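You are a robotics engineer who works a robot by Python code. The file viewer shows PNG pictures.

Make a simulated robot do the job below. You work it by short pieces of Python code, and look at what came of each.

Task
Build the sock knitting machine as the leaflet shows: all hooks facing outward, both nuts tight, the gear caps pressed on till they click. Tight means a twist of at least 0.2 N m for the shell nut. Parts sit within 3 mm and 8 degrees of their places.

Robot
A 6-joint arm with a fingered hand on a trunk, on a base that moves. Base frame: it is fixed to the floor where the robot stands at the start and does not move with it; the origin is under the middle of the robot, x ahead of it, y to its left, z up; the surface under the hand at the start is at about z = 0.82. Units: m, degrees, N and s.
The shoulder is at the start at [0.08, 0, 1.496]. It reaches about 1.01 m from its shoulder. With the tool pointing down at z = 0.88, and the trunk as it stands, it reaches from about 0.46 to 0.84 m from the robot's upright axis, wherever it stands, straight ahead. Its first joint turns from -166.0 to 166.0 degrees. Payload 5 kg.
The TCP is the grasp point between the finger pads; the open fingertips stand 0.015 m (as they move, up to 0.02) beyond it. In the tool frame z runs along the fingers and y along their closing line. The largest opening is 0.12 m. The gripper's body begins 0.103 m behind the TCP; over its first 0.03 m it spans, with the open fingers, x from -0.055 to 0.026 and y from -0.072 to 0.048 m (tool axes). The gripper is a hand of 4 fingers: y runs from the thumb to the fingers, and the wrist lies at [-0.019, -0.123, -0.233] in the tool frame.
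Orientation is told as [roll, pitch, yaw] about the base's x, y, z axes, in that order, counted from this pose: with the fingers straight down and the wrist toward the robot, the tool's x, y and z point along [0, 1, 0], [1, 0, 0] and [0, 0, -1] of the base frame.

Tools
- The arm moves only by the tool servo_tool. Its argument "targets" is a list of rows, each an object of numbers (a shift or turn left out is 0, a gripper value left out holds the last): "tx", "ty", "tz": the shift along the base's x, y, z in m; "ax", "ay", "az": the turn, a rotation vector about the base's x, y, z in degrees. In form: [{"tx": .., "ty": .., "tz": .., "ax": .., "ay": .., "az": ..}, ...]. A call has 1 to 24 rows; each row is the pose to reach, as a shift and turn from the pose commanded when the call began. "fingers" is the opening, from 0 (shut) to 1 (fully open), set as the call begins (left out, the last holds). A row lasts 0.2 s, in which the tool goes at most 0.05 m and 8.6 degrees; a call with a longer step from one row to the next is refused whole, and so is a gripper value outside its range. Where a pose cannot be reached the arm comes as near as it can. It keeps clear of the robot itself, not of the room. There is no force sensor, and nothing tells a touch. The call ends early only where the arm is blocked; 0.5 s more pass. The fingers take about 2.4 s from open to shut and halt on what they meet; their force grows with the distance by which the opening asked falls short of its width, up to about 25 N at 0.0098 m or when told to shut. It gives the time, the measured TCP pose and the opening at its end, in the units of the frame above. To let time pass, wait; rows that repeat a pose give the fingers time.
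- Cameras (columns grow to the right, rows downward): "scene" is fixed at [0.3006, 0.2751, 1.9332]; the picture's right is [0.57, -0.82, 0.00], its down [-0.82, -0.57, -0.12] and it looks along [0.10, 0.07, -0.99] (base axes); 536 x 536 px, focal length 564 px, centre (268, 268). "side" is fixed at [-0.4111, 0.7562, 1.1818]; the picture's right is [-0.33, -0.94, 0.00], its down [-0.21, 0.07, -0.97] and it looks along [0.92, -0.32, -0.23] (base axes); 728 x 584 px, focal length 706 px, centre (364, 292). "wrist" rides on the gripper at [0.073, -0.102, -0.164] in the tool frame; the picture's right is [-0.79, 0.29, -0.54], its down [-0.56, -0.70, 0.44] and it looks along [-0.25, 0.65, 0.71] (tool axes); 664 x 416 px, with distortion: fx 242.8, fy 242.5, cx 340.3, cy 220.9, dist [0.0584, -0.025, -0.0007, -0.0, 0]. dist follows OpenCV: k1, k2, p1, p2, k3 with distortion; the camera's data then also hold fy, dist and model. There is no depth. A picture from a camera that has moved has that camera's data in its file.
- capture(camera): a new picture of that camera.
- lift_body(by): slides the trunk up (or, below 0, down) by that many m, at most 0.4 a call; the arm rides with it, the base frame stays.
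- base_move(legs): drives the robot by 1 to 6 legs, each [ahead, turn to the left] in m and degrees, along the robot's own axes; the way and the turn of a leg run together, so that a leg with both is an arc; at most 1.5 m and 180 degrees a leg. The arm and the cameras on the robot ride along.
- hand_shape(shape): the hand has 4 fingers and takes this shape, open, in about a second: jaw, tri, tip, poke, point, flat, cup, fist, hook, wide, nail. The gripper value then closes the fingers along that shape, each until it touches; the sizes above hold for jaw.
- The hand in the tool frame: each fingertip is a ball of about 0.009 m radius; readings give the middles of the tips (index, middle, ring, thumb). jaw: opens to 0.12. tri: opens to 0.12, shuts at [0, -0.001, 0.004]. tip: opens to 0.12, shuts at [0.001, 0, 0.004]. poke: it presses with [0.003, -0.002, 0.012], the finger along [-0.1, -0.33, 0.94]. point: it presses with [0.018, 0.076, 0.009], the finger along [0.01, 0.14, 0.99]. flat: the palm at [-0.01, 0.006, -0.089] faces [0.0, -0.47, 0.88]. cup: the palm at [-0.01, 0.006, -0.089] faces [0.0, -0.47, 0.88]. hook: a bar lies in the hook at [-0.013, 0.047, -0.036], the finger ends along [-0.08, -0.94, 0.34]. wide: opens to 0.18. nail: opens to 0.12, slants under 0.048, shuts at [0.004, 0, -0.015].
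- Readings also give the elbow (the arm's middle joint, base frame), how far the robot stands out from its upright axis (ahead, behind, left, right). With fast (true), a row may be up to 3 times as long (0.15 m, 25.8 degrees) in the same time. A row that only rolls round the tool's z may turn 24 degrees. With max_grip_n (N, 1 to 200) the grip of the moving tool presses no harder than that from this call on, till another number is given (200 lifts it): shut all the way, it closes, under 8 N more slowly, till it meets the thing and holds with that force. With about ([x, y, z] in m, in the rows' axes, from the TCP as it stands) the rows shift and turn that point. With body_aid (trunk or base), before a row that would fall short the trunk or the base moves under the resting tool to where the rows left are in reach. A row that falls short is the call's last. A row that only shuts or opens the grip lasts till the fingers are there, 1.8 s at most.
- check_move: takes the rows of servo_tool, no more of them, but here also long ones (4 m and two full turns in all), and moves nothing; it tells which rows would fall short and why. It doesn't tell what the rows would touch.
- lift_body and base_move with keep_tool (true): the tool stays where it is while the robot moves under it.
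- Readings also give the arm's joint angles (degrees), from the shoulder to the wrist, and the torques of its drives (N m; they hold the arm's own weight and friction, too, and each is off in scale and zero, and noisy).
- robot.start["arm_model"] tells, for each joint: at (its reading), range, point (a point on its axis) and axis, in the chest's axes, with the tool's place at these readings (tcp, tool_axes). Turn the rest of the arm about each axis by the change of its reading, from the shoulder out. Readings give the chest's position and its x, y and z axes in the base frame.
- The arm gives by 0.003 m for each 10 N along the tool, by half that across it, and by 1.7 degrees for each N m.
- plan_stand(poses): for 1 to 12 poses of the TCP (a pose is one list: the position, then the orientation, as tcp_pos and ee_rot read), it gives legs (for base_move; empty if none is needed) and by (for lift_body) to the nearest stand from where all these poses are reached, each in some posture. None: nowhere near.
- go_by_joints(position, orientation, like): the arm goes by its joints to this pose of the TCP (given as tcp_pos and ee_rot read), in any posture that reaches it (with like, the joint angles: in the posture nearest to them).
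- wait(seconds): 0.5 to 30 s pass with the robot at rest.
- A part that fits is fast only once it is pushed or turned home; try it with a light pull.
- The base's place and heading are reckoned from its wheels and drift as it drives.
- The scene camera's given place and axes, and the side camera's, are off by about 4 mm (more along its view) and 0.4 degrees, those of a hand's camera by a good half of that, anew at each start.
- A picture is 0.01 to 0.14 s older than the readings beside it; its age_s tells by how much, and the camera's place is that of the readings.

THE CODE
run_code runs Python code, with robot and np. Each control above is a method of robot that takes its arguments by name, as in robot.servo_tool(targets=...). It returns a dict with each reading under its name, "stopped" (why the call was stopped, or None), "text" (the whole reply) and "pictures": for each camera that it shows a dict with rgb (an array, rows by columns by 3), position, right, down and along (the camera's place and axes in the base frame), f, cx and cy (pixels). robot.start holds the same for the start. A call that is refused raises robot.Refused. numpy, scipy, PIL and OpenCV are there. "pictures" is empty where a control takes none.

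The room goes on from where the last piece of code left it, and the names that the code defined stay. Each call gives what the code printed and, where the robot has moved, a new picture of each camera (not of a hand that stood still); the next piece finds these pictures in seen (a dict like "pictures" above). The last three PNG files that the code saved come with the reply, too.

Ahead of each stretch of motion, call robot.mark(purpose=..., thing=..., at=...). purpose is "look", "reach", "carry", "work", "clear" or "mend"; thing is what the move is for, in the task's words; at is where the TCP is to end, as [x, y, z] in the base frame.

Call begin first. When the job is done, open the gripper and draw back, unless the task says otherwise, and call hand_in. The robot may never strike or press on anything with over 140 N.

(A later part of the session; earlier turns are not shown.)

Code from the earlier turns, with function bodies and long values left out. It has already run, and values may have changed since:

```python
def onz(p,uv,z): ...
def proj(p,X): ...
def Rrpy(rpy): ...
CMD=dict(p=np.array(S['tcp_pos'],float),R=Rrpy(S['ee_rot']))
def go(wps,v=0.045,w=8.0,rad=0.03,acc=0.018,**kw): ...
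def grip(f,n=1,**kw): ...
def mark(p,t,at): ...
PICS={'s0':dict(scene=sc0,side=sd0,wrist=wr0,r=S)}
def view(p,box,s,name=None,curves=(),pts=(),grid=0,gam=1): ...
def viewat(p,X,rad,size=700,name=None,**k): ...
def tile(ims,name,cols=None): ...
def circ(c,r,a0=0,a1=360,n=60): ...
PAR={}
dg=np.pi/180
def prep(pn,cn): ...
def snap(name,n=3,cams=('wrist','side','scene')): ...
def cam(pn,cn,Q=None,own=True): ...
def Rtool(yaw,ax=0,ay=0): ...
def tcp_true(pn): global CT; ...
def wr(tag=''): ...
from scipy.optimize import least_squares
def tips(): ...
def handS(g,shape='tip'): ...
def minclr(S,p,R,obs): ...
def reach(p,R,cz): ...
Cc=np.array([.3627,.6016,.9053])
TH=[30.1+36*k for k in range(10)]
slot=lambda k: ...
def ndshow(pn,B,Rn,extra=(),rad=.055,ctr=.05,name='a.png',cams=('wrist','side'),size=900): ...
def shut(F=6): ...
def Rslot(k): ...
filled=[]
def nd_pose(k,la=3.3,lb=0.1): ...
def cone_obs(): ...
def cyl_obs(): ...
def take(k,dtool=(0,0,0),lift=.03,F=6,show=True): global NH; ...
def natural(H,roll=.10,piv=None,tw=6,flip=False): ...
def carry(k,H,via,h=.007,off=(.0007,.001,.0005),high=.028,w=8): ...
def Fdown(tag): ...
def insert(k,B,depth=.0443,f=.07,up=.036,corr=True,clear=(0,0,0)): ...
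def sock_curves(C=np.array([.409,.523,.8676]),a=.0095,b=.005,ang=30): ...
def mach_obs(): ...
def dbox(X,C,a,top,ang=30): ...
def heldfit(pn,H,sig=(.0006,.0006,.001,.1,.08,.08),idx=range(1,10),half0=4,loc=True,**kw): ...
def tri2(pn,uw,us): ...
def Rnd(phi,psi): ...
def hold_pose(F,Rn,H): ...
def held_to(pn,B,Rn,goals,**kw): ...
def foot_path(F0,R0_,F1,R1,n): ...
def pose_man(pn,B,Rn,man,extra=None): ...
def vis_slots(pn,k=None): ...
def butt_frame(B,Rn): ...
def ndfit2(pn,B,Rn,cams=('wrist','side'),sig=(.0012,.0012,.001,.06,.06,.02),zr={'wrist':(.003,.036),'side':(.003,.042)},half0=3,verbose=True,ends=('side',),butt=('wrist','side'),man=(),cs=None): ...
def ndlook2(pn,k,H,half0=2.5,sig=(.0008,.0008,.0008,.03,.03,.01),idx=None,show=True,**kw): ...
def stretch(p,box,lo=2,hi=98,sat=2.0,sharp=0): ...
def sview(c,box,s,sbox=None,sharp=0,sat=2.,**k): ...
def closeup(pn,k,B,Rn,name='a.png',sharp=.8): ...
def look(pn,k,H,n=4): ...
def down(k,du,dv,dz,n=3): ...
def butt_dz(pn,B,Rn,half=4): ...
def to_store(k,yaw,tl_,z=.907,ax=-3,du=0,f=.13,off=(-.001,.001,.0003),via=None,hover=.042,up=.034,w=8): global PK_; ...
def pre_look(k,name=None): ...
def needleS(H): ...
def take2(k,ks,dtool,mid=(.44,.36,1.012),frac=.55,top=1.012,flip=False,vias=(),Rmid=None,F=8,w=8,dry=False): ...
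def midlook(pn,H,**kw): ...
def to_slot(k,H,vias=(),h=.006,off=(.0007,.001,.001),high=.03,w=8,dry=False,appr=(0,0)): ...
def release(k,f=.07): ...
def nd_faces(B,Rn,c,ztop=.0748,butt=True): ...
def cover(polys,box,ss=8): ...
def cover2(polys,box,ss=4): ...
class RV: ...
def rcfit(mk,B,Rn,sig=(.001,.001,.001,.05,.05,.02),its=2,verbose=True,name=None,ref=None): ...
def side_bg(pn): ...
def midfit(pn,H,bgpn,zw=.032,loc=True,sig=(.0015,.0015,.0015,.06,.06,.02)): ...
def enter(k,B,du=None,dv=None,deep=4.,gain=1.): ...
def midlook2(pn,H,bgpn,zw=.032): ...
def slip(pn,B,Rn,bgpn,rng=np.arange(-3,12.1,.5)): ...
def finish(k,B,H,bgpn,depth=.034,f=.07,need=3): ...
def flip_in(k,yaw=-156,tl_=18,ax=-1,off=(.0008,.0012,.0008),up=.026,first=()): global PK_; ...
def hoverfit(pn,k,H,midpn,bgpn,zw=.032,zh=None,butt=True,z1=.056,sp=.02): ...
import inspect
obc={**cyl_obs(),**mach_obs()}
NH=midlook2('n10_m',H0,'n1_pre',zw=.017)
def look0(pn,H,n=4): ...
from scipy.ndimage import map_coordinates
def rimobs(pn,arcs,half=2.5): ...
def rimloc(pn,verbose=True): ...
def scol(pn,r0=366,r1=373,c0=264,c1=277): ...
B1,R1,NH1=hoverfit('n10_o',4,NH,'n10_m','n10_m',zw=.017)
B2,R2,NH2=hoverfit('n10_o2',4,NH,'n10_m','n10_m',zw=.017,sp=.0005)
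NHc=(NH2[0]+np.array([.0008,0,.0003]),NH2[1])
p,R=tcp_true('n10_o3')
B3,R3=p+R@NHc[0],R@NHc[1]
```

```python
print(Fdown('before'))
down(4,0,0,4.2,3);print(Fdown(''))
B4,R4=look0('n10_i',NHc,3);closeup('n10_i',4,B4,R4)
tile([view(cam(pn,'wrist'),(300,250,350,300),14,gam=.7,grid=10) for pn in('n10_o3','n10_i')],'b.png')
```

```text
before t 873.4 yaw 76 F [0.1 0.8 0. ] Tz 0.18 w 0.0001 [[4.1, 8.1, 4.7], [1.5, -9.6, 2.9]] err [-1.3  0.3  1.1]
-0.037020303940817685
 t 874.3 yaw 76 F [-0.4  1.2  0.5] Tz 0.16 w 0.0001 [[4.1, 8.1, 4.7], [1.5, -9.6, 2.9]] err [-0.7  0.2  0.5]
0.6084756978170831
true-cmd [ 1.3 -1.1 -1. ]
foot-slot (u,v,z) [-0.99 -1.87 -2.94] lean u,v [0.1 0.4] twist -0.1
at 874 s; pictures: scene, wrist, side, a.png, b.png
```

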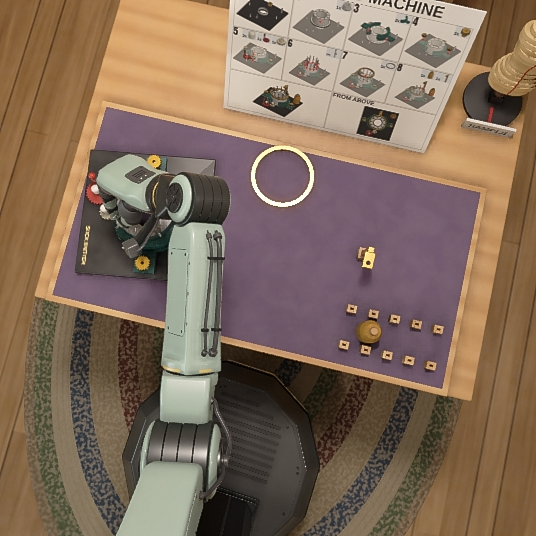

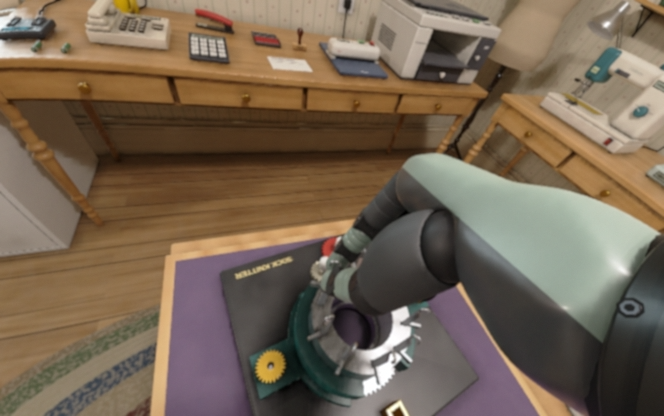

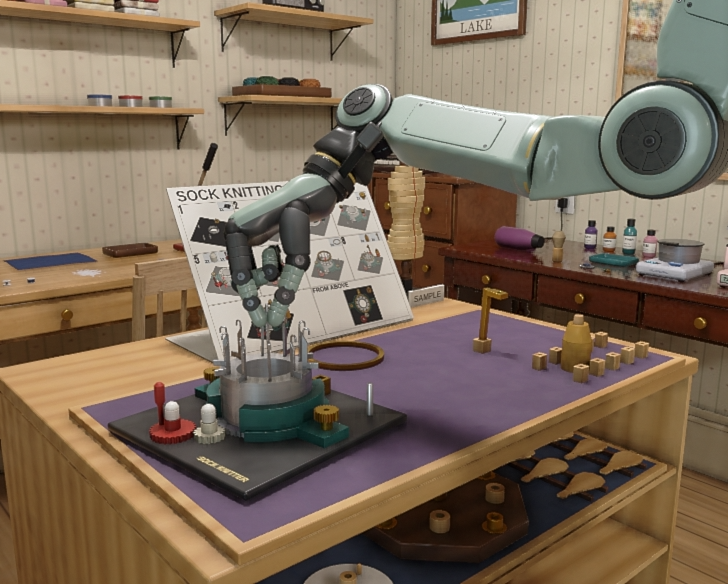

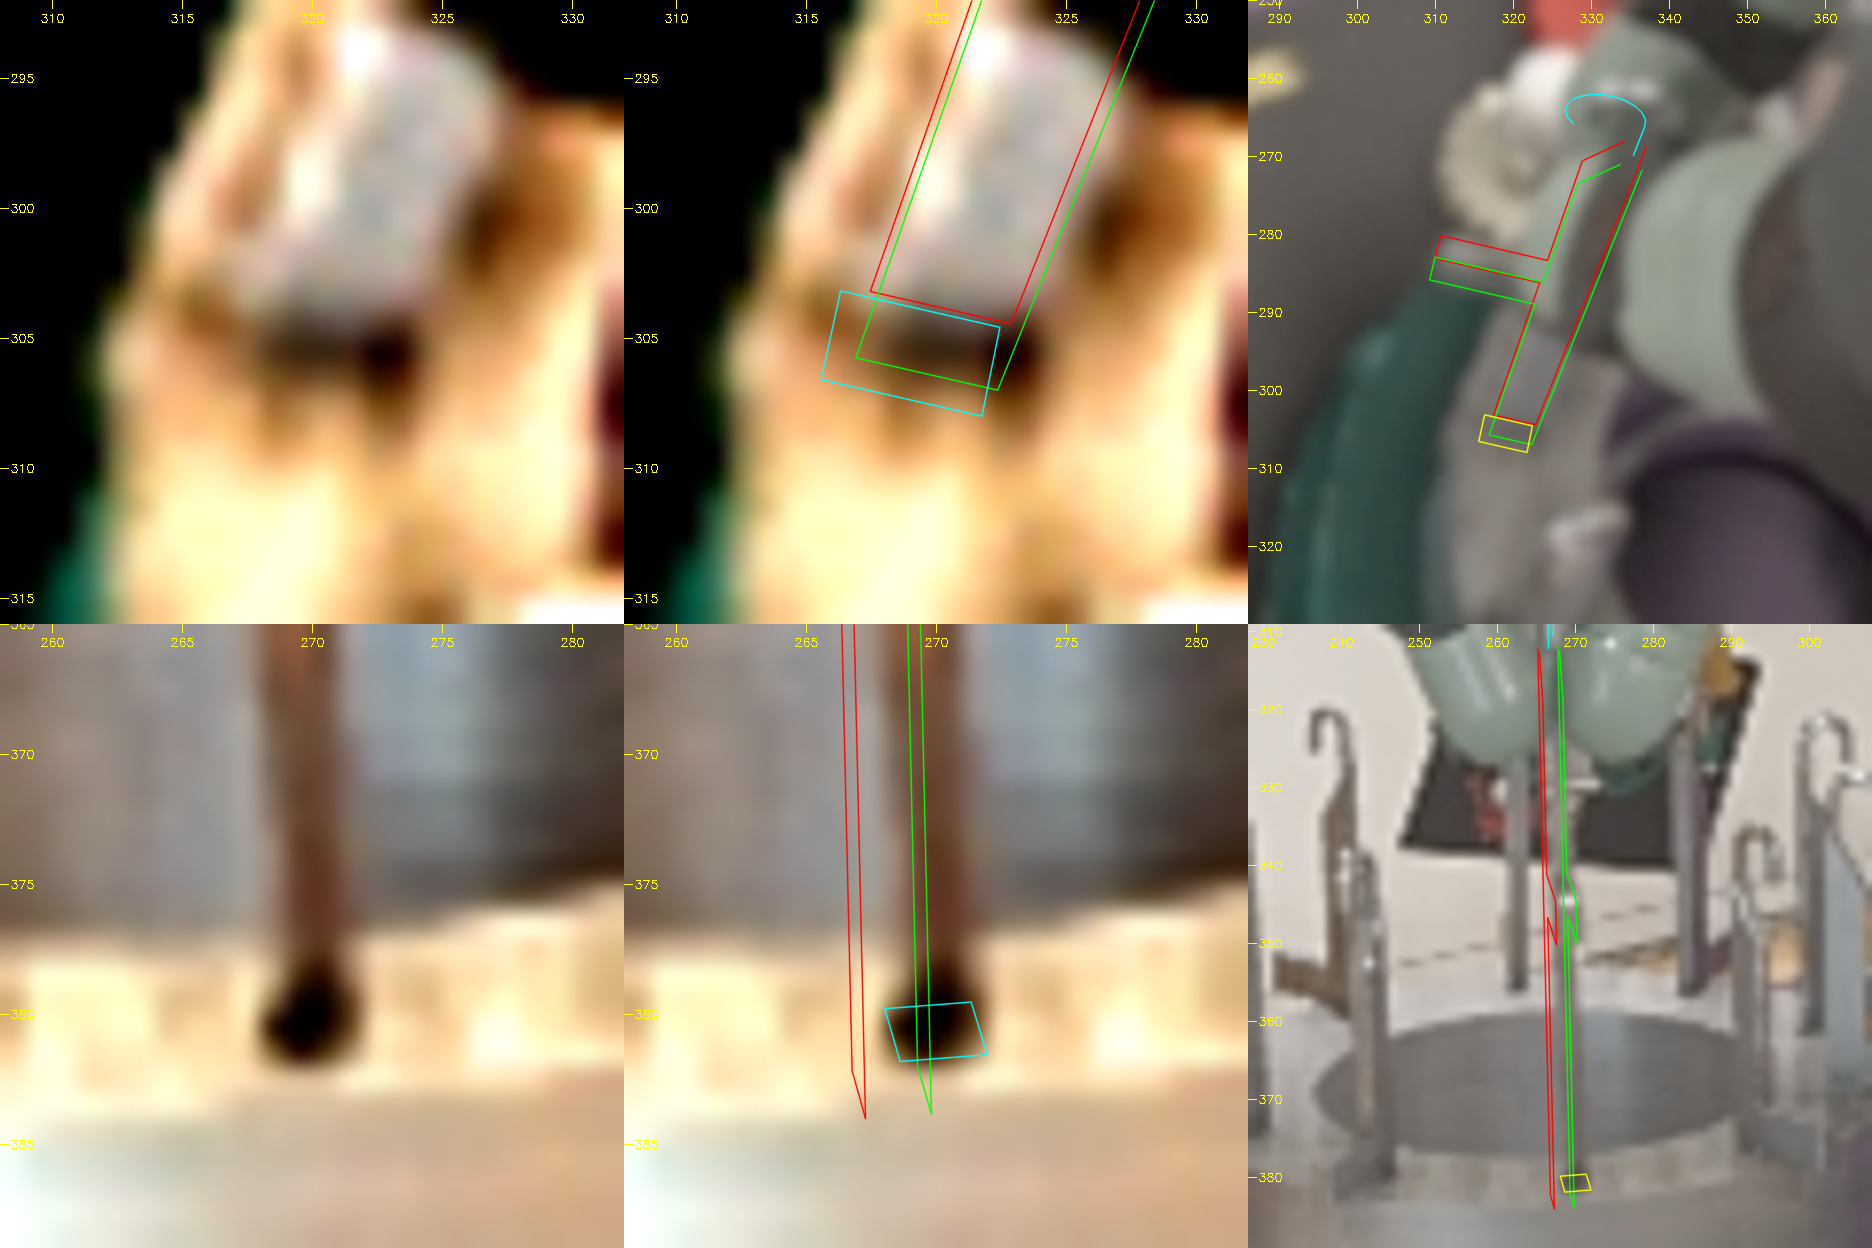

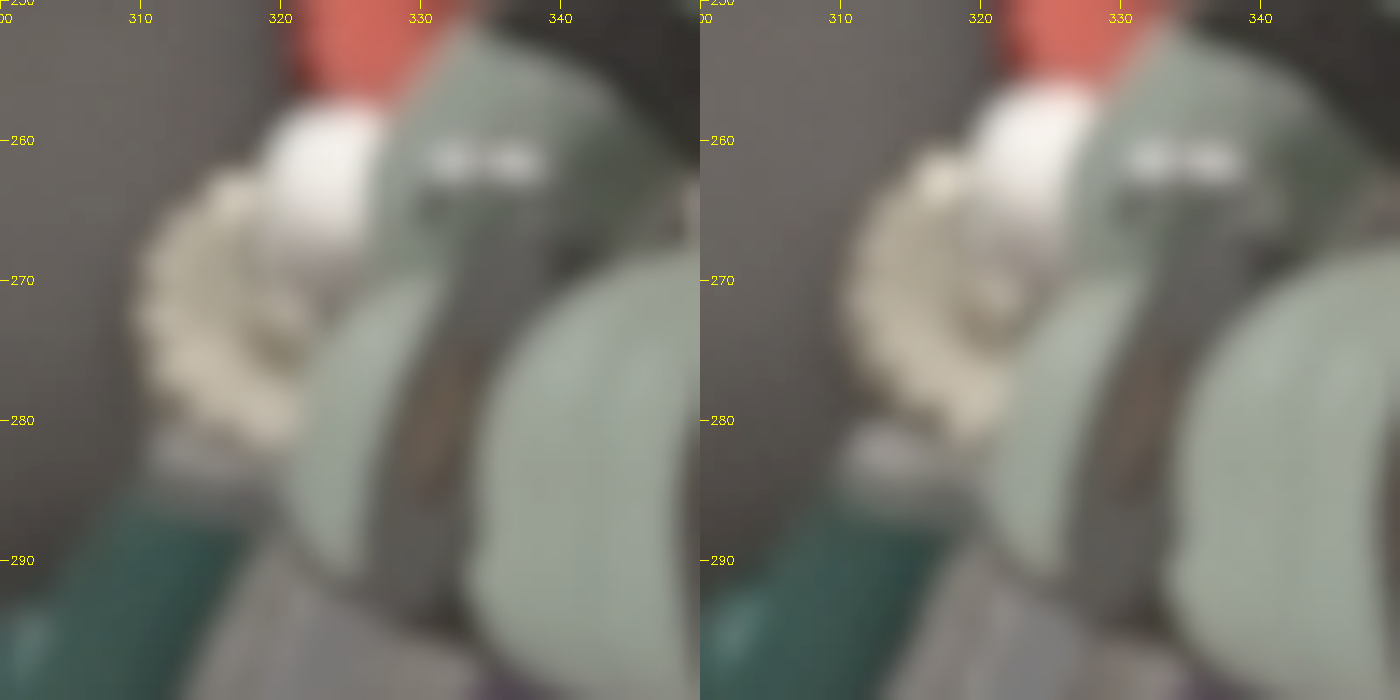

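```python
p=CMD['p']+Rslot(4)@[0,0,-.012];print(minclr(handS(19+.07*120+2),p,CMD['R'],obc))
mark('carry','needle',p);go([(p,None,.007)],quiet=True);print(Fdown(''))
B4,R4=look0('s4_d',NHc,3);print(np.round((B4-slot(4))@Rslot(4)*1e3,1));ndshow('s4_d',B4,R4,name='b.png',size=700)
tile([view(cam(pn,'wrist'),(300,250,350,300),14,gam=.7,grid=10) for pn in('n10_o3','s4_d')],'a.png')
```

```text
('h3', 4)
 t 875.2 yaw 76 F [-0.4  1.1 -0.2] Tz 0.15 w 0.0001 [[4.1, 8.1, 4.7], [1.5, -9.6, 2.9]] err [-0.6 -2.2  0.7]
-0.05222389243457314
true-cmd [-0.6 -2.  -1.3]
[  0.6  -0.8 -15.3]
at 875 s; pictures: scene, wrist, side, b.png, a.png
```

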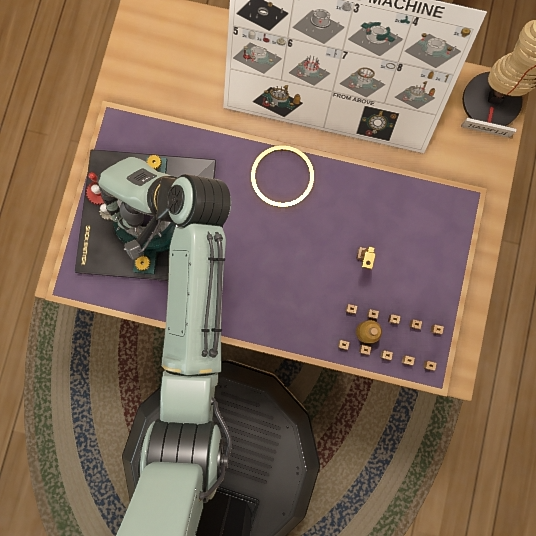

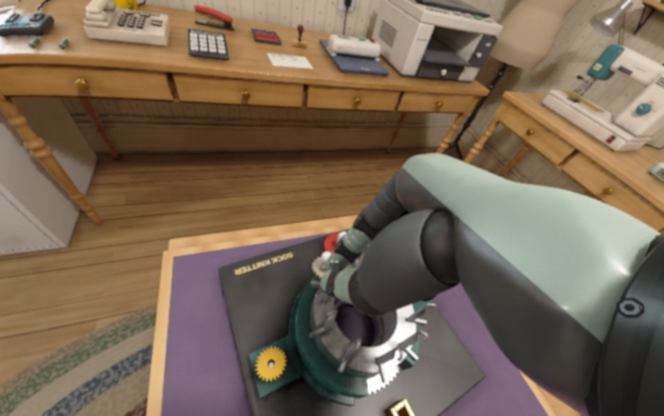

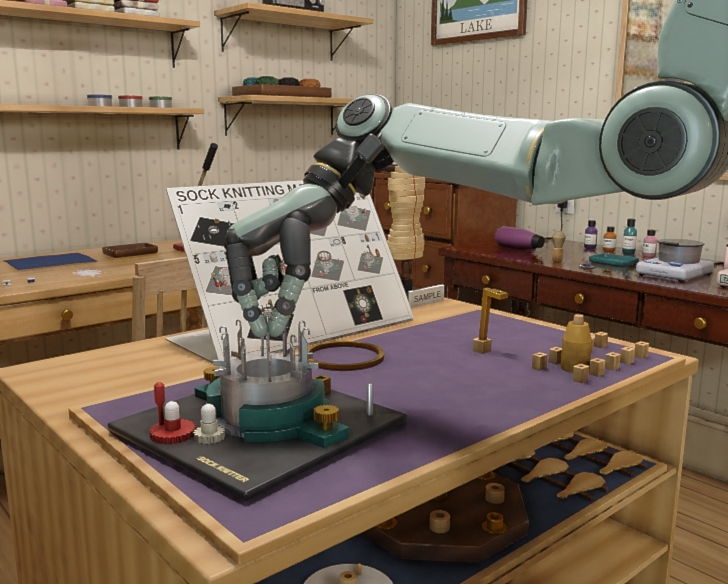

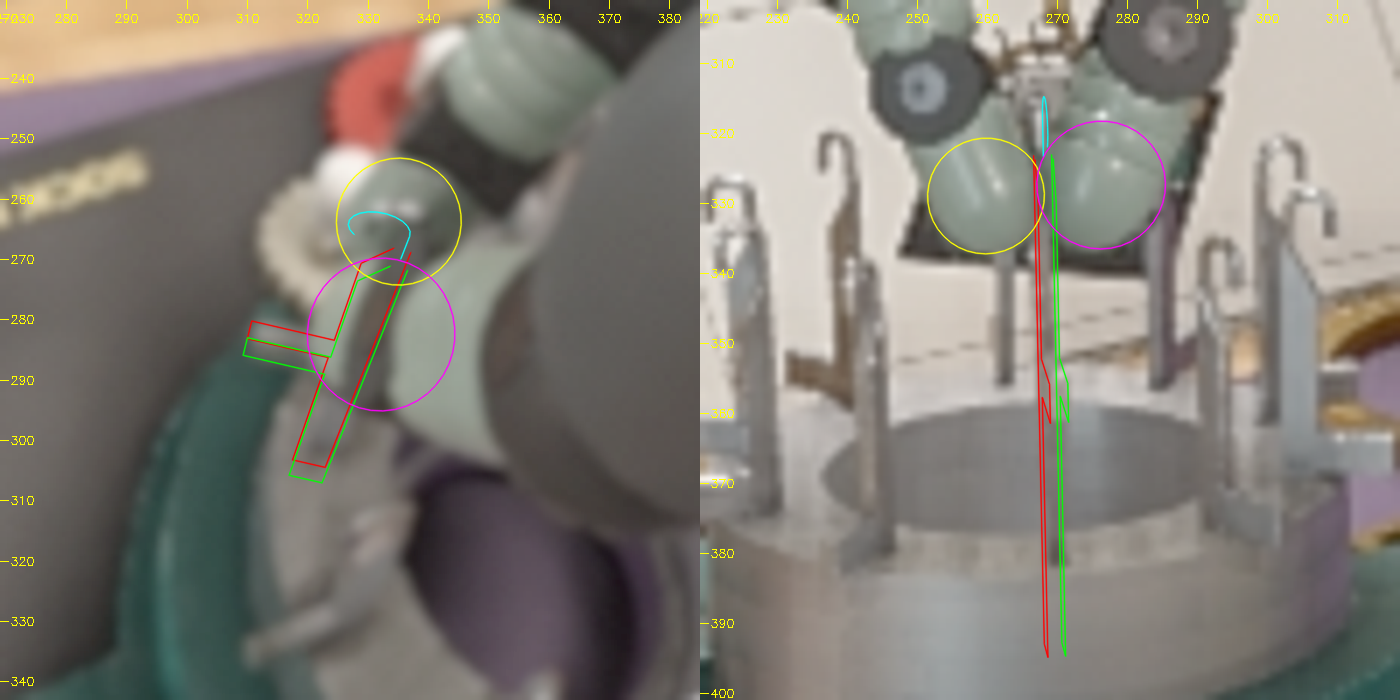

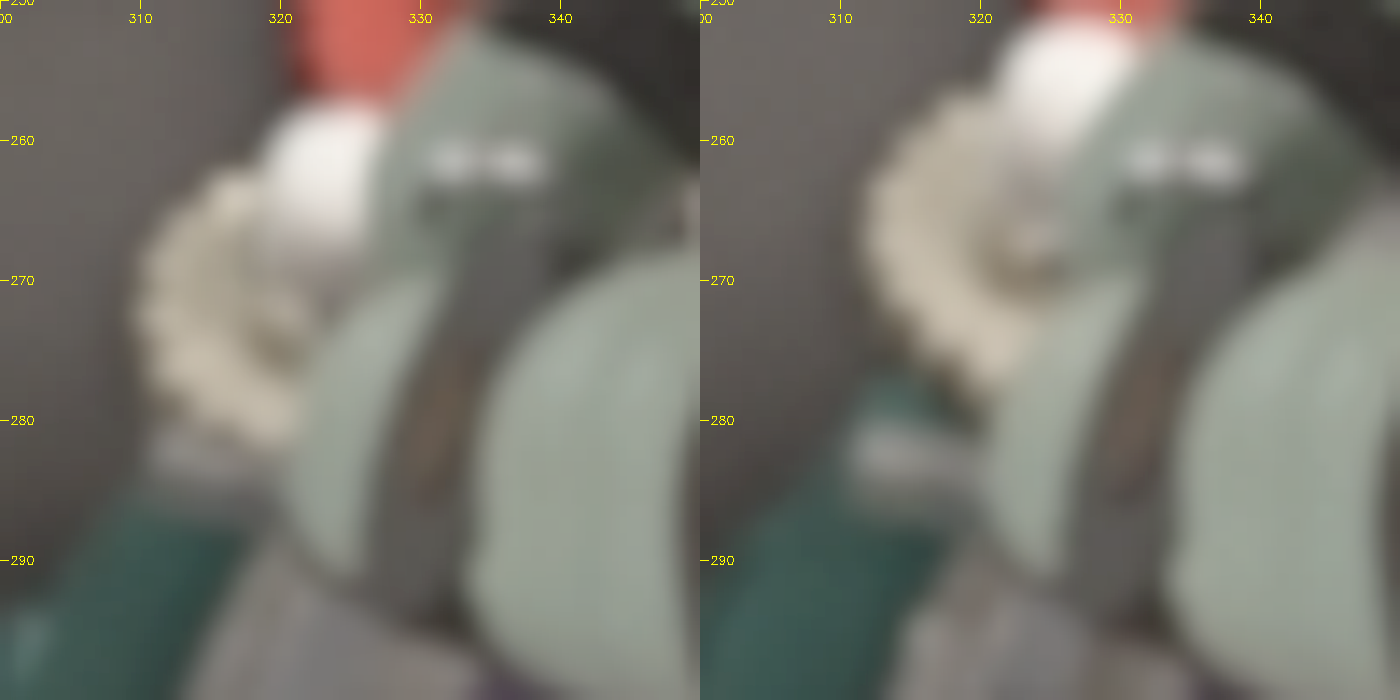

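```python
release(4)
print(list(PICS.keys()))
ims=[view(cam('n10_m','wrist'),(255,80,375,190),7.5,gam=1,grid=20),view(cam('n8_m','wrist'),(215,95,335,205),7.5,gam=1,grid=20)]
tile(ims,'b.png')
```

```text
['s0', 'cyl_hover', 'cyl_pre', 'cyl_grip', 'cyl_lift', 'cyl_over', 'cyl_down', 'cyl_done', 'cyl_done2', 'shA_hov0', 'shA_hov', 'shA_pre', 'shA_lift', 'shA_pre2', 'shA_grip2', 'shA_lift2', 'shA_lift3', 'shA_pre3', 'shA_lift4', 'shA_out', 'shA_free', 'shA_pre4', 'shA_grip4', 'shA_lift5', 'shA_over', 'shA_over2', 'shA_over3', 'shA_in', 'shA_down', 'shA_done', 'shB_pre', 'shB_grip', 'shB_lift', 'shB_over', 'shB_pre2', 'shB_grip2', 'shB_over2', 'shB_low', 'shB_in', 'shB_down', 'shB_rel', 'nB_hov', 'nB_pre', 'nB_grip', 'nB_over', 'nB_on', 'nB_on2', 'nB_s1', 'nB_s2', 'nB_pull', 'nB_s3', 'nB_s4', 'nB_r1', 'nB_r2a', 'nB_r2b', 'nB_r2c', 'nB_s5', 'nB_s6', 'nB_s7', 'nB_s14', 'nB_s15', 'nB_s16', 'nB_s17', 'nB_s18', 'nB_s19', 'nB_open', 'nB_c163', 'nB_s20', 'nB_t1', 'nB_c135', 'nB_t2', 'nB_c105', 'nB_tri0', 'nB_tri1', 'nB_t3', 'nB_t4', 'nB_top', 'nB_t5', 'nB_rim0', 'nB_t6', 'poke0', 'poke1', 'nB_t7', 'nA_hov', 'nA_pre', 'nA_grip', 'nA_over', 'nA_on', 'nF_a', 'nF_b', 'nF_c', 'nF_d', 'nF_e', 'F1', 'nF_f', 'F2', 'F3', 'F4', 'F5', 'F6', 'F7', 'F8', 'F9', 'F10', 'F11', 'F12', 'F13', 'F14', 'F15', 'F16a', 'F16b', 'pF0', 'pF1', 'pF2', 'pF3', 'pF4', 'pF4b', 'pF5', 'pF6', 'pF7', 'pF8', 'pF9', 'pF10', 'pF11', 'pF12', 'pF13', 'pF14', 'pF15', 'pF16', 'pF17', 'pF18', 'pF19', 'pF20', 'pF21', 'pF22', 'now', 'cr_hov', 'map1', 'cr_pre', 'cr_g0', 'cr_lift', 'cr_over', 'cr_down', 'id_pre', 'id_g0', 'id_lift', 'id_over', 'id_down', 'map2', 'cB_pre', 'cB_g0', 'cB_lift', 'cB_over', 'capB_lie', 'cB2_hov', 'cB2_pre', 'cB2_pre2', 'cB2_g0', 'cB2_g1', 'cB2_g2', 'cB2_l0', 'cB2_l1', 'cB2_l2', 'cB2_over', 'cB2_o2',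 'cB2_o3', 'cB2_o4', 'cB2_o5', 'cB2_o6', 'cA_pre', 'cA_g0', 'cA_g1', 'cA_l0', 'cA_over', 'cA_o2', 'cA_o3', 'cA_p1', 'cA_p2', 'cA_p3', 'cA_p4', 'cA_c1', 'pk0', 'pk1', 'pk2', 'pk3', 'pk4', 'pk5', 'pk6', 'plA0', 'plA1', 'plB0', 'plB1', 'n0_pre', 'n0_g', 'n0_l', 'n0_o', 'n0_o2', 'n0_i', 'n0_i2', 'n0_done', 'st1', 'n6_pre', 'n6_l', 'n6_o', 'n6_o2', 's6_in', 's6_done', 'fl0', 'rec0', 'rec1', 'rec2', 'rec3', 'rec4', 'rec5', 'rec6', 'rec7', 'rec8', 'rec9', 'rec10', 'rec11', 'rec12', 'rec13', 'r3_o', 'r3_o2', 'r3_i', 'r3_d', 's3_done', 'n2_pre', 'n2_m', 'n2_o', 'n2_o2', 'n2_i', 's1_d', 's1_done', 'n5_pre', 'n5_m', 'n5_o', 'n5_o2', 'n5_i', 's7_d', 's7_done', 'n8_pre', 'n8_m', 'n8_o', 'n8_o2', 'n8_i', 's6_d', 'n3_pre', 'n3_m', 'n3_o', 'n3_o2', 'n3_i', 'n3_o3', 'n3_i2', 's2_d', 's2_done', 'n7_pre', 'n7_m', 'n7_o', 'n7_o2', 'n7_o3', 'n7_i', 's8_d', 's8_done', 'n9_pre', 'n8_o3', 's5_d', 's5_done', 'n1_hov', 'n1_pre', 'n9_m', 'n9_o', 'n9_o2', 'n9_o3', 'n9_o4', 'n9_o5', 'n9_o6', 'n9_i', 's9_d', 's9_done', 'n4_pre', 'n10_m', 'n10_o', 'n10_o2', 'n10_o3', 'n10_i', 's4_d', 's4_done']
at 877 s; pictures: scene, wrist, side, a.png, b.png
```

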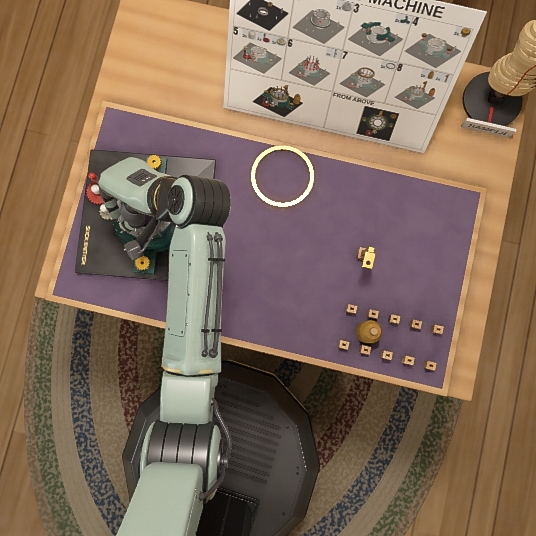

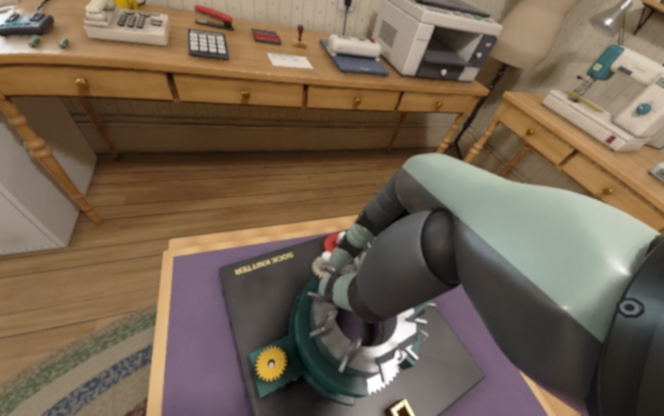

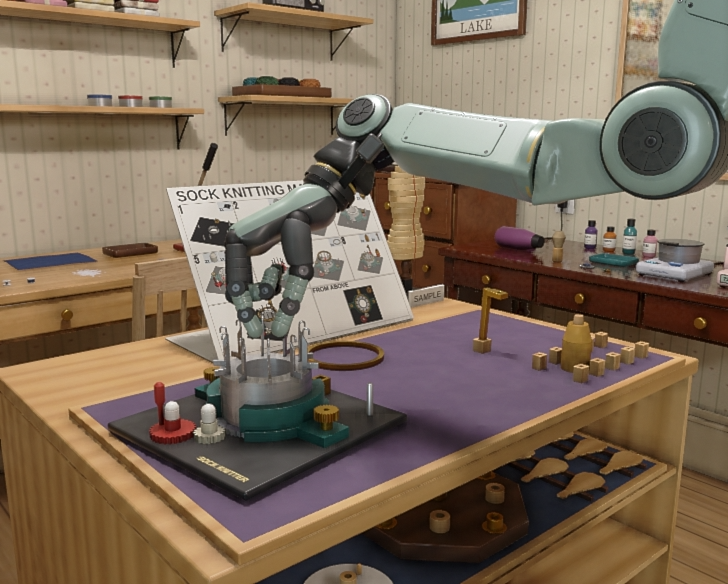

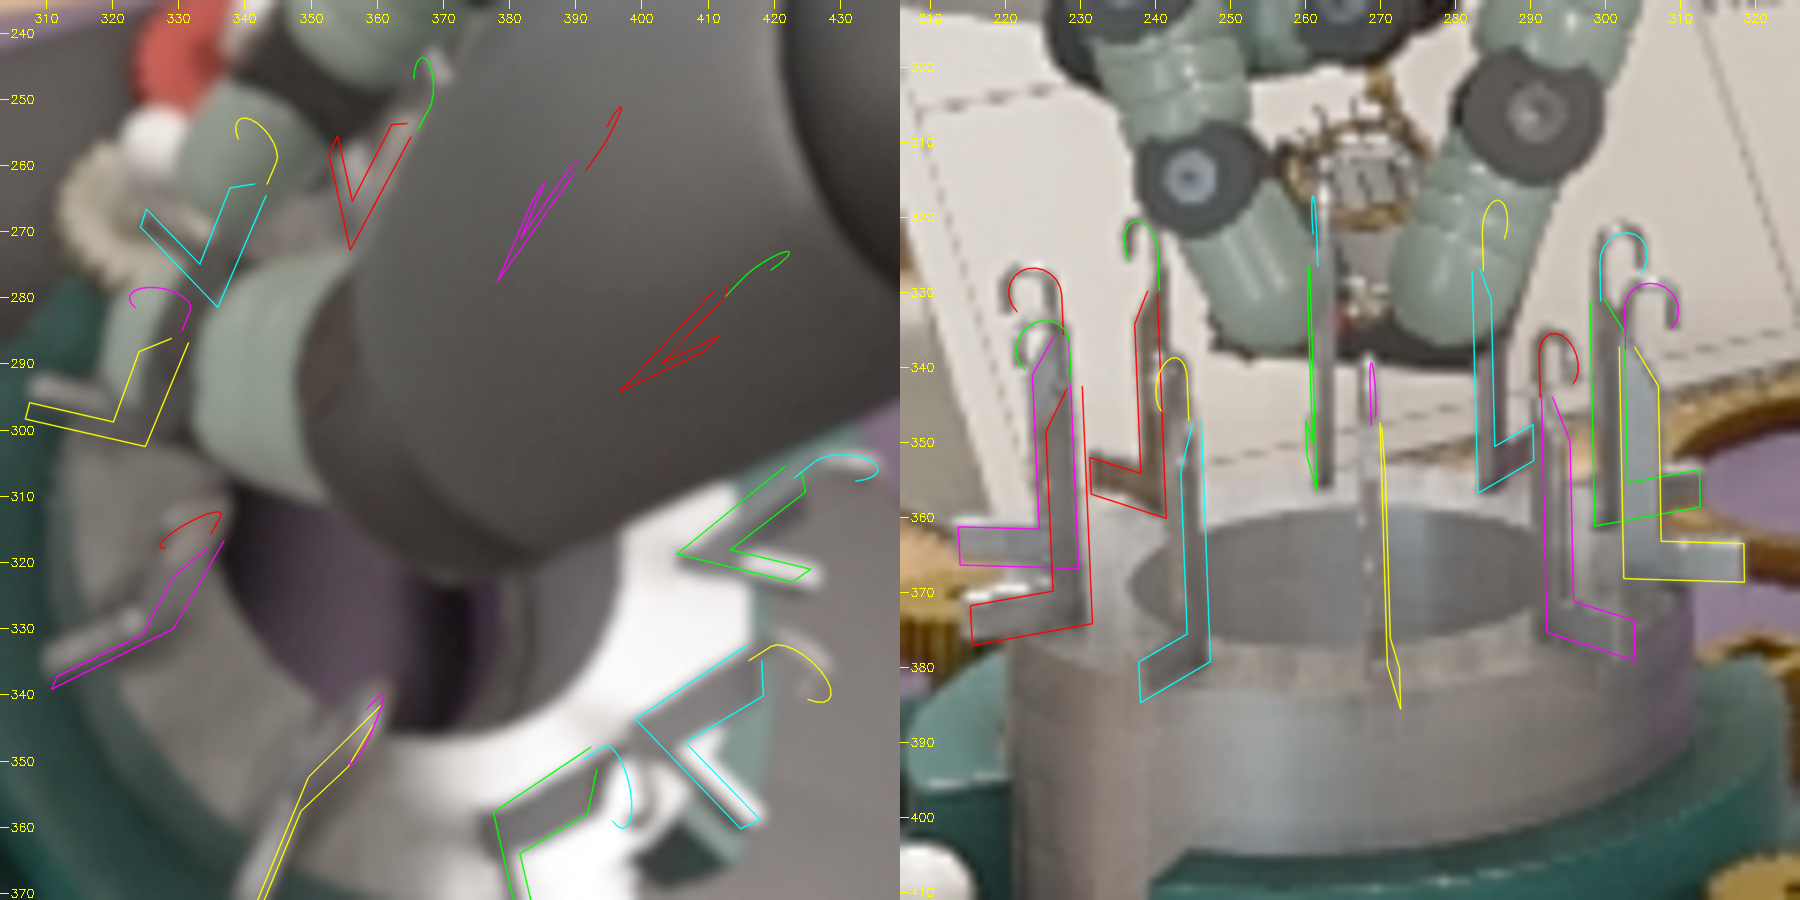

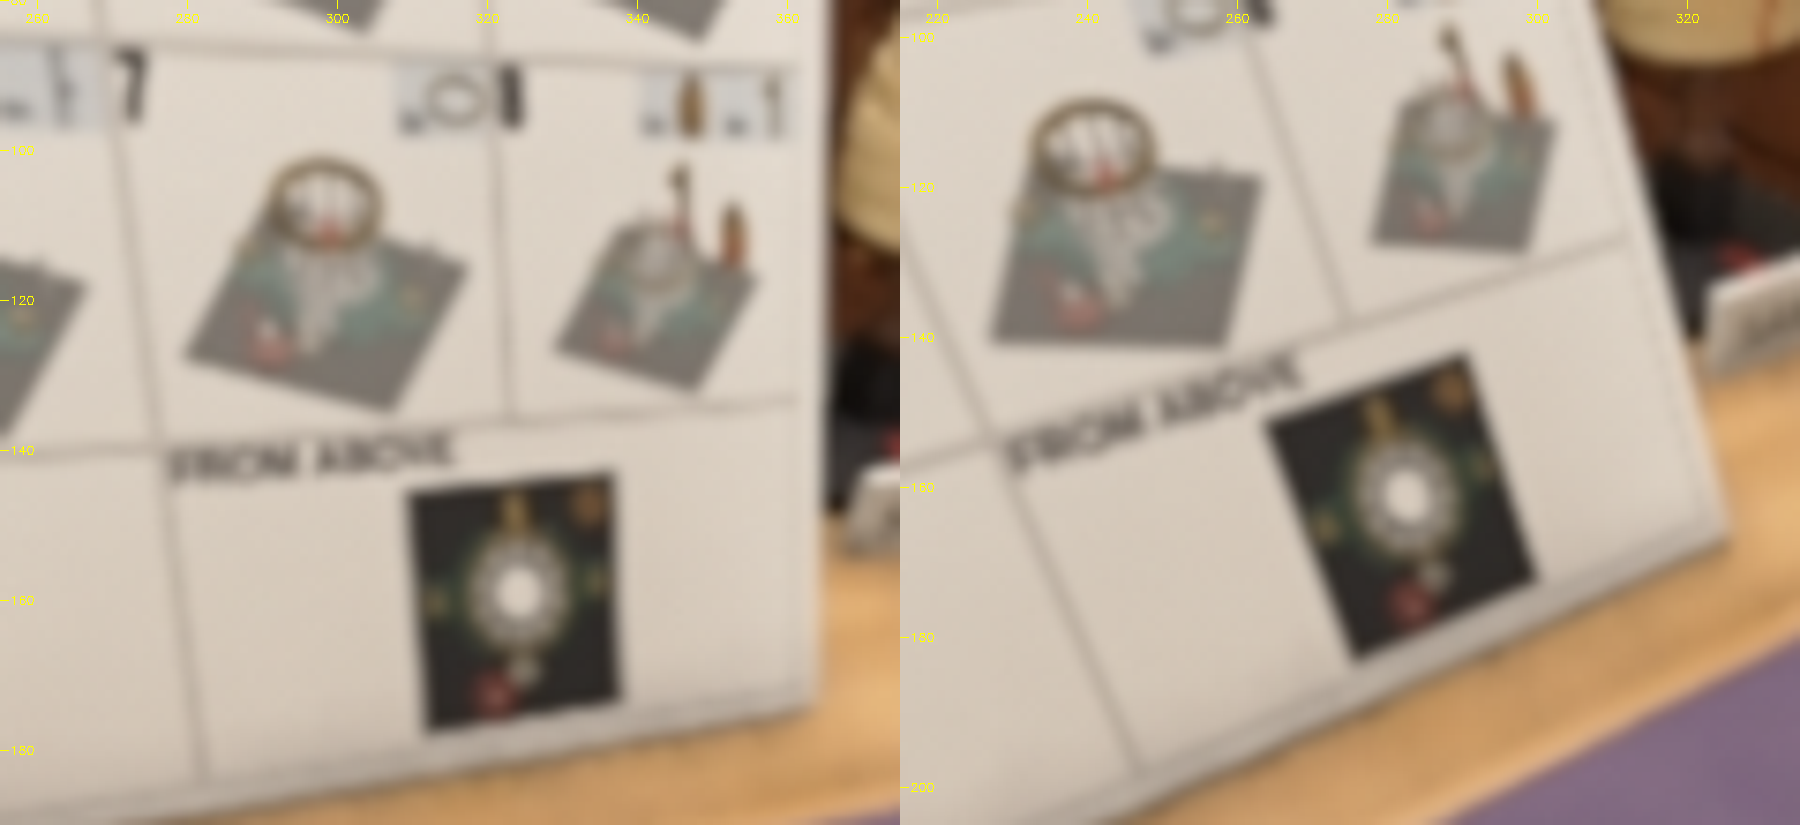

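```python
for pn,d in PICS.items():
    r=d['r']
    if r['shape'] in('wide','jaw') or (r['shape']=='tri' and r['grip_width']>.05):
        T=(np.array(r['fingertips'])-r['tcp_pos'])@Rrpy(r['ee_rot']) if np.abs(np.array(r['fingertips'])[:,2]).max()>.5 else np.array(r['fingertips'])
        print(pn,r['shape'],r['grip_width'],np.round(T*1e3,1).tolist())
print([k for k in PAR if not k.startswith('w_')])
RG=np.array([.578,.438,.841])
cv=[circ(RG,.0546,n=120),circ(RG,.0626,n=120),circ(RG-[0,0,.008],.0626,n=120),circ(RG-[0,0,.008],.0546,n=120)]
snap('rg0',4)
tile([viewat(cam(pn,cn),RG,.075,900,gam=.8,grid=10,curves=cv) for pn,cn in(('n10_m','wrist'),('rg0','scene'))],'a.png')
tile([viewat(cam(pn,cn),RG,.075,900,gam=.8,grid=10,curves=cv) for pn,cn in(('n9_m','wrist'),('rg0','side'))],'b.png')
```

```text
s0 jaw 0.1195 [[8.1, 67.8, 3.8], [-14.5, 69.5, 4.8], [-35.9, 69.1, 0.1], [0.3, -69.2, 1.9]]
cyl_hover tri 0.1185 [[11.4, 67.9, 3.8], [-10.5, 69.8, 4.6], [-32.6, -9.4, -64.7], [0.6, -69.3, 2.2]]
cyl_pre tri 0.1185 [[11.4, 67.9, 3.8], [-10.5, 69.8, 4.6], [-32.6, -9.4, -64.7], [0.6, -69.3, 2.2]]
cyl_grip tri 0.1033 [[11.1, 57.8, 5.2], [-12.3, 57.6, 5.0], [-33.2, -9.5, -67.7], [-0.5, -66.7, 2.9]]
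cyl_lift tri 0.1017 [[12.0, 56.3, 5.0], [-11.6, 55.4, 5.7], [-32.8, -7.1, -76.8], [-0.5, -66.7, 2.9]]
cyl_over tri 0.1024 [[10.4, 57.0, 5.3], [-11.4, 56.1, 5.1], [-33.5, -5.1, -77.4], [-0.5, -66.7, 2.9]]
cyl_down tri 0.1015 [[10.9, 54.8, 5.0], [-11.4, 56.1, 5.1], [-33.5, -5.1, -77.4], [0.4, -66.8, 3.1]]
cyl_done tri 0.1116 [[10.4, 68.9, 4.1], [-12.3, 68.4, 3.6], [-32.9, -8.8, -65.9], [0.3, -69.3, 2.2]]
cyl_done2 tri 0.1116 [[10.4, 68.9, 4.1], [-12.3, 68.4, 3.6], [-32.9, -8.8, -65.9], [0.3, -69.3, 2.2]]
shA_hov0 tri 0.0549 [[10.9, 35.7, 5.8], [-9.8, 36.8, 3.7], [-32.6, -8.3, -64.8], [0.0, -37.6, 3.2]]
shA_hov tri 0.0549 [[10.9, 35.7, 5.8], [-9.8, 36.8, 3.7], [-32.6, -8.3, -64.8], [0.0, -37.6, 3.2]]
shA_pre tri 0.0549 [[10.9, 35.7, 5.8], [-9.8, 36.8, 3.7], [-32.6, -8.3, -64.8], [0.0, -37.6, 3.2]]
shA_pre2 tri 0.0526 [[10.8, 34.8, 4.7], [-11.1, 35.1, 5.3], [-33.8, -7.4, -66.0], [0.0, -36.9, 2.6]]
shA_pre3 tri 0.1187 [[10.6, 68.4, 4.7], [-10.5, 68.4, 5.4], [-33.4, -9.5, -65.1], [0.9, -69.3, 2.2]]
shA_free tri 0.1168 [[11.0, 68.2, 3.2], [-11.2, 70.3, 5.1], [-33.0, -7.4, -65.3], [-0.4, -70.0, 1.6]]
['c_scene', 'c_side', 'c_wrist', 'cyl0', 'cyldim', 'nutA', 'nutB', 'masthole', 'shA', 'shB', 'idler', 'crank', 'sock', 'studF', 'postC', 'postI', 'studN', 'pin', 'c1', 'c2', 'c3', 'c4', 'leafR', 'leafL', 'hub', 'ring', 'cyldim2', 'cylH', 'shd', 'SA', 'SB', 'c_odo', 'cyl1', 'LQ', 'SA2', 'H1_', 'H2_', 'SA3', 'SA4', 'SA5', 'TN', 'TF', 'HA', 'HA2', 'rad', 'HA3', 'cyl2', 'HA4', 'HA5', 'SN', 'HB', 'SF0', 'shz', 'SF']
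at 877 s; pictures: a.png, b.png
```

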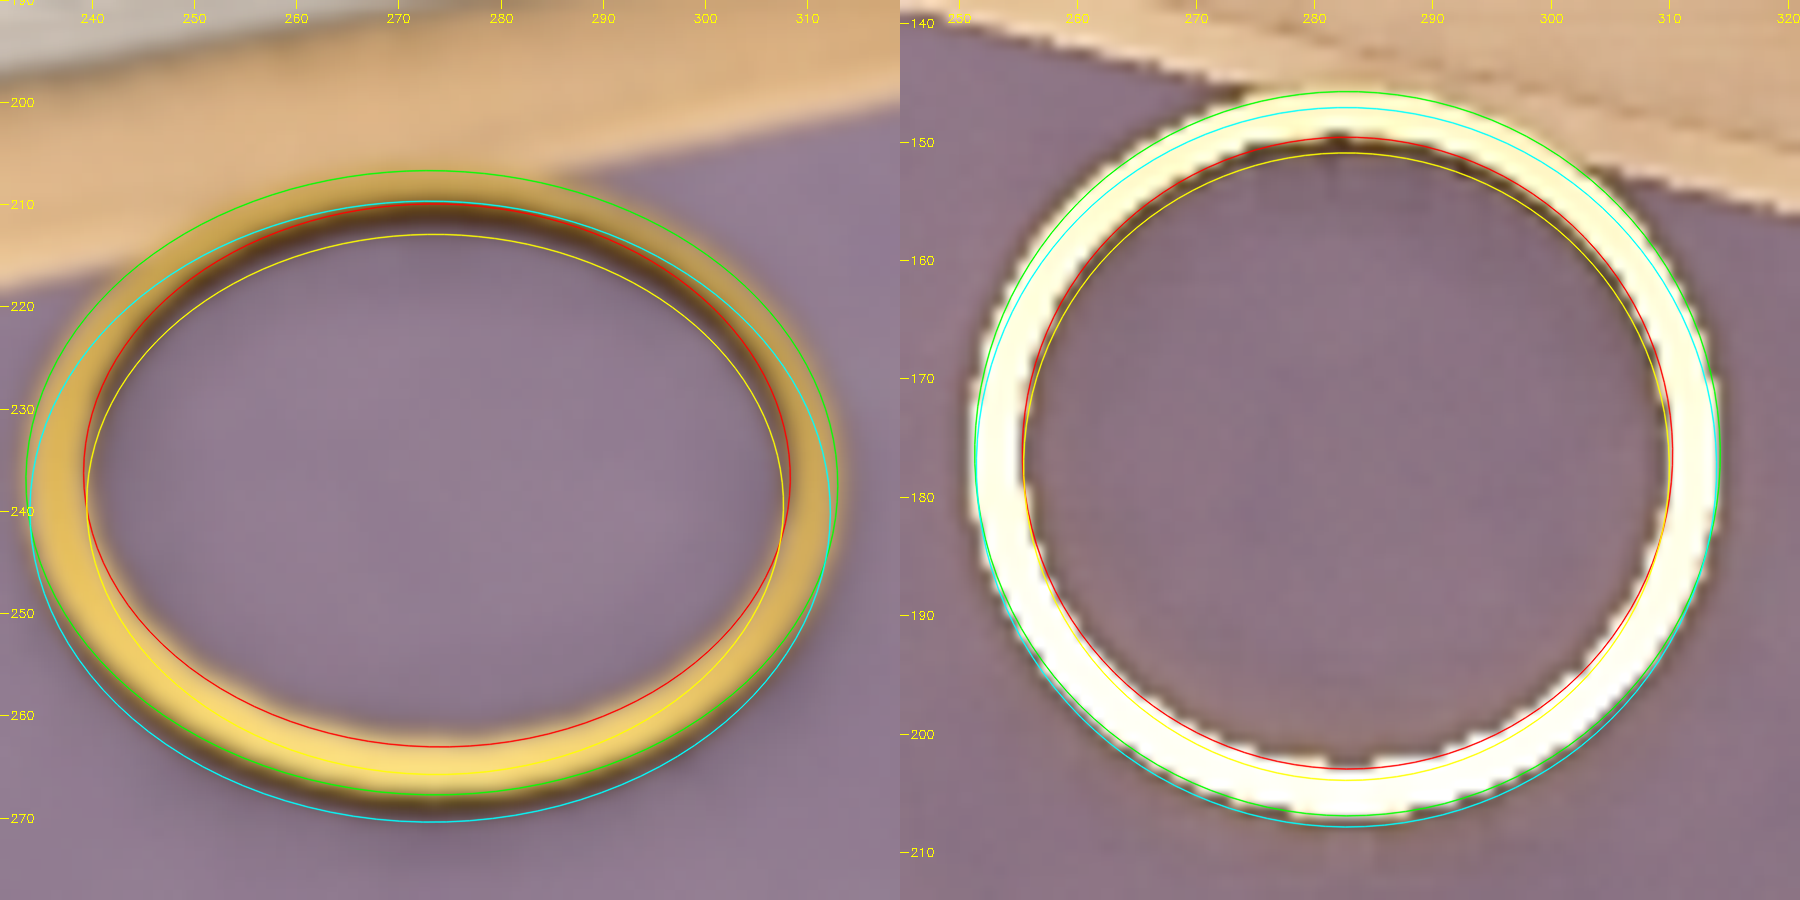

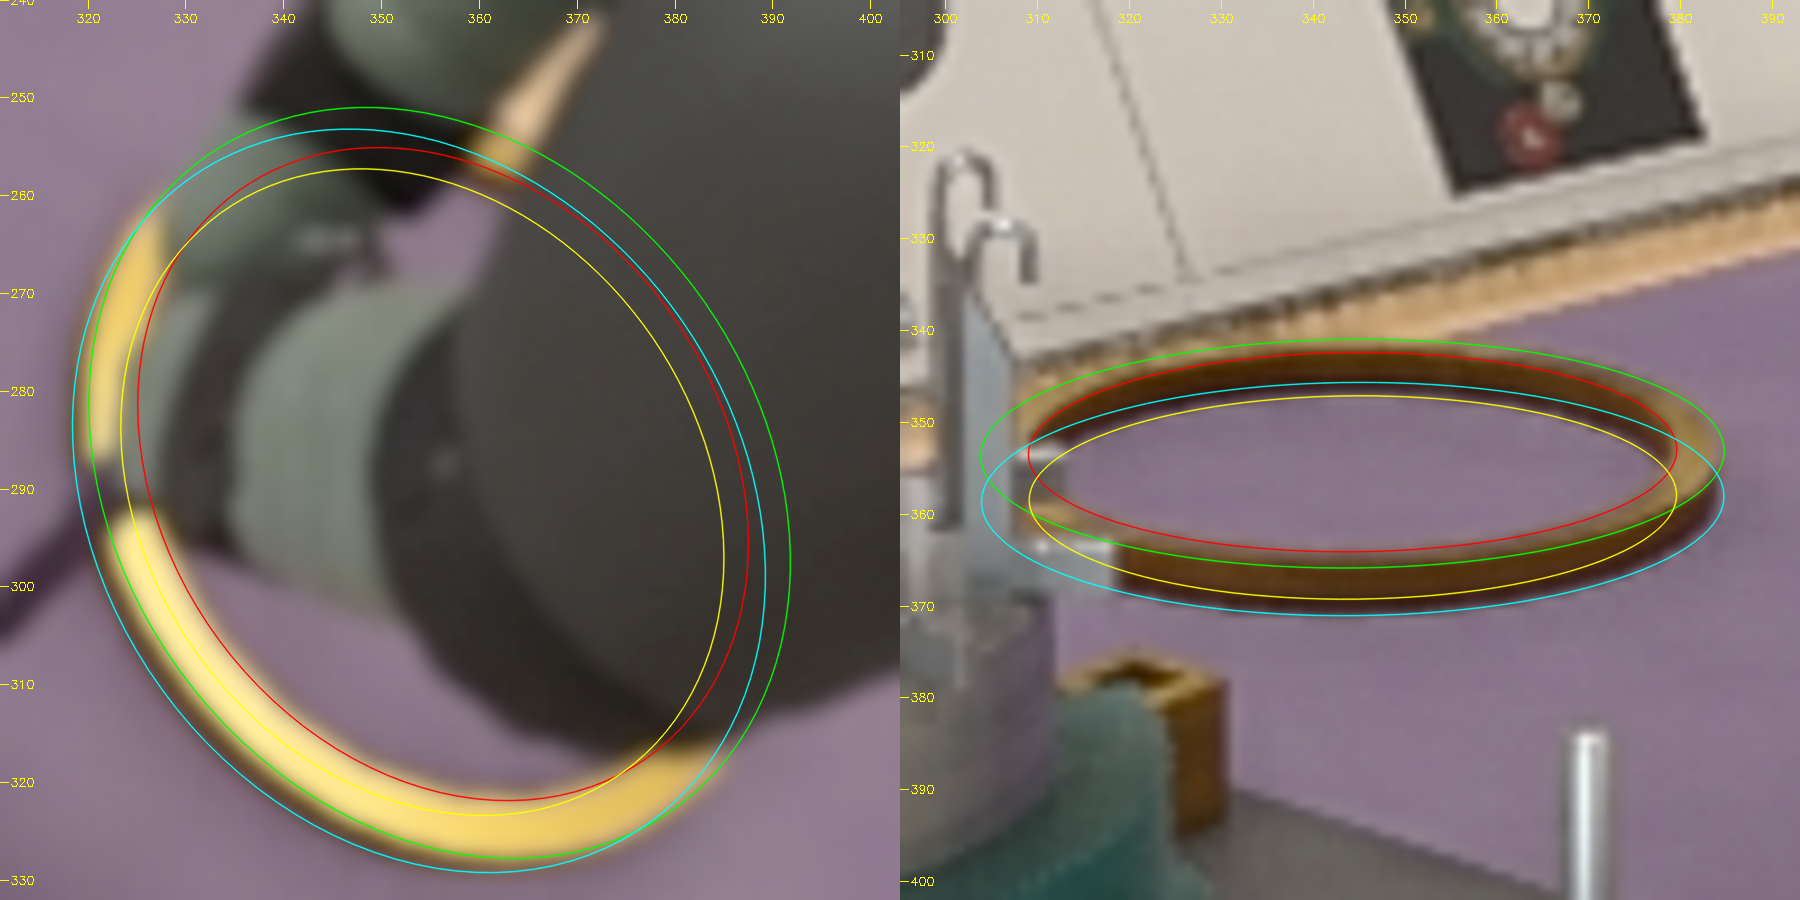

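```python
c=cam('rg0','scene');E=np.array([onz(c,uv,.833) for uv in[(230,134.5),(262,141.3),(315,154.5),(360,164)]]);print(E)
nE=np.array([np.cos(22*dg),np.sin(22*dg),0]);print((E-RG)@nE)
tile([view(cam('rg0','side'),(425,290,515,350),10,gam=.8,grid=10),view(cam('rg0','side'),(50,385,140,445),10,gam=.8,grid=10),view(cam('n10_m','wrist'),(150,190,330,310),5,gam=.8,grid=20),view(cam('rg0','scene'),(215,115,350,205),6.66,gam=1,grid=10)],'a.png',2)
for yw in(-50,-42,-35,-28,100,112):
    R=Rtool(yw,0,3);p=RG+[0,0,.005]-R@[-.005,0,.004];print(yw,[np.round(reach(p,R,cz)[::2],3).tolist() for cz in(1.558,1.52,1.45)])
for yw in(-35,-20,0,20,40):
    R=Rtool(yw,0,3);print(yw,[np.round(reach(Cc+[0,0,dz],R,1.558)[::2],3).tolist() for dz in(.02,.08)],[np.round(reach(Cc+[0,0,dz],R,1.52)[::2],3).tolist() for dz in(.02,.08)])
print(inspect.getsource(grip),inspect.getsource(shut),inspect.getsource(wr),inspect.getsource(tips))
```

```text
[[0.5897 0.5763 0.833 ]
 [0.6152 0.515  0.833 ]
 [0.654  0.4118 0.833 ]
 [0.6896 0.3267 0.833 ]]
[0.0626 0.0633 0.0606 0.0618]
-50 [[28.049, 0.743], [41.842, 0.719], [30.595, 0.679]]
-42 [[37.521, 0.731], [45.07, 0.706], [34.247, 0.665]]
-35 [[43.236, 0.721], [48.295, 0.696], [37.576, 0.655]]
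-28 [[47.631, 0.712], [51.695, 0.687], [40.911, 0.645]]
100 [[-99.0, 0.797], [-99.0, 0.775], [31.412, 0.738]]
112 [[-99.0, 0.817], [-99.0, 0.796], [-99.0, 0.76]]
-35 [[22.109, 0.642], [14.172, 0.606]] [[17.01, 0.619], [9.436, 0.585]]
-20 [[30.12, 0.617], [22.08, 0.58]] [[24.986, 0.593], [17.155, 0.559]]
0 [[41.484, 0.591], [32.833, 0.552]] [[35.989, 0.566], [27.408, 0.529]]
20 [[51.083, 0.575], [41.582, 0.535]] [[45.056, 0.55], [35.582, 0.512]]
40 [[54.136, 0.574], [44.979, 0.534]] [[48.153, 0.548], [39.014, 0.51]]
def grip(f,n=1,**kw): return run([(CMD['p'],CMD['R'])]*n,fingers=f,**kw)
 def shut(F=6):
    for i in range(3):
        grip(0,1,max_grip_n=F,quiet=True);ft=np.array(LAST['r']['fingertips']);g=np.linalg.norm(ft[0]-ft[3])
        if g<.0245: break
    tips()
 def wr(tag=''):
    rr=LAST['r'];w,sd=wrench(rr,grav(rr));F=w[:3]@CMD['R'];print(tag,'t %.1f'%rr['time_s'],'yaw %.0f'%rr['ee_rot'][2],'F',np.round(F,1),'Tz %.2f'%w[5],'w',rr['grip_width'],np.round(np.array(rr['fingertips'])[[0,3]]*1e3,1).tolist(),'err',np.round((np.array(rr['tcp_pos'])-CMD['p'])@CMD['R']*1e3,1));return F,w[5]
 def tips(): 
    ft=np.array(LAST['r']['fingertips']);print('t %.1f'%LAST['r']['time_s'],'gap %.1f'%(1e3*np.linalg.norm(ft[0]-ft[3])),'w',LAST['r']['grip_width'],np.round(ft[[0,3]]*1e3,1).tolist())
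at 877 s; pictures: a.png
```

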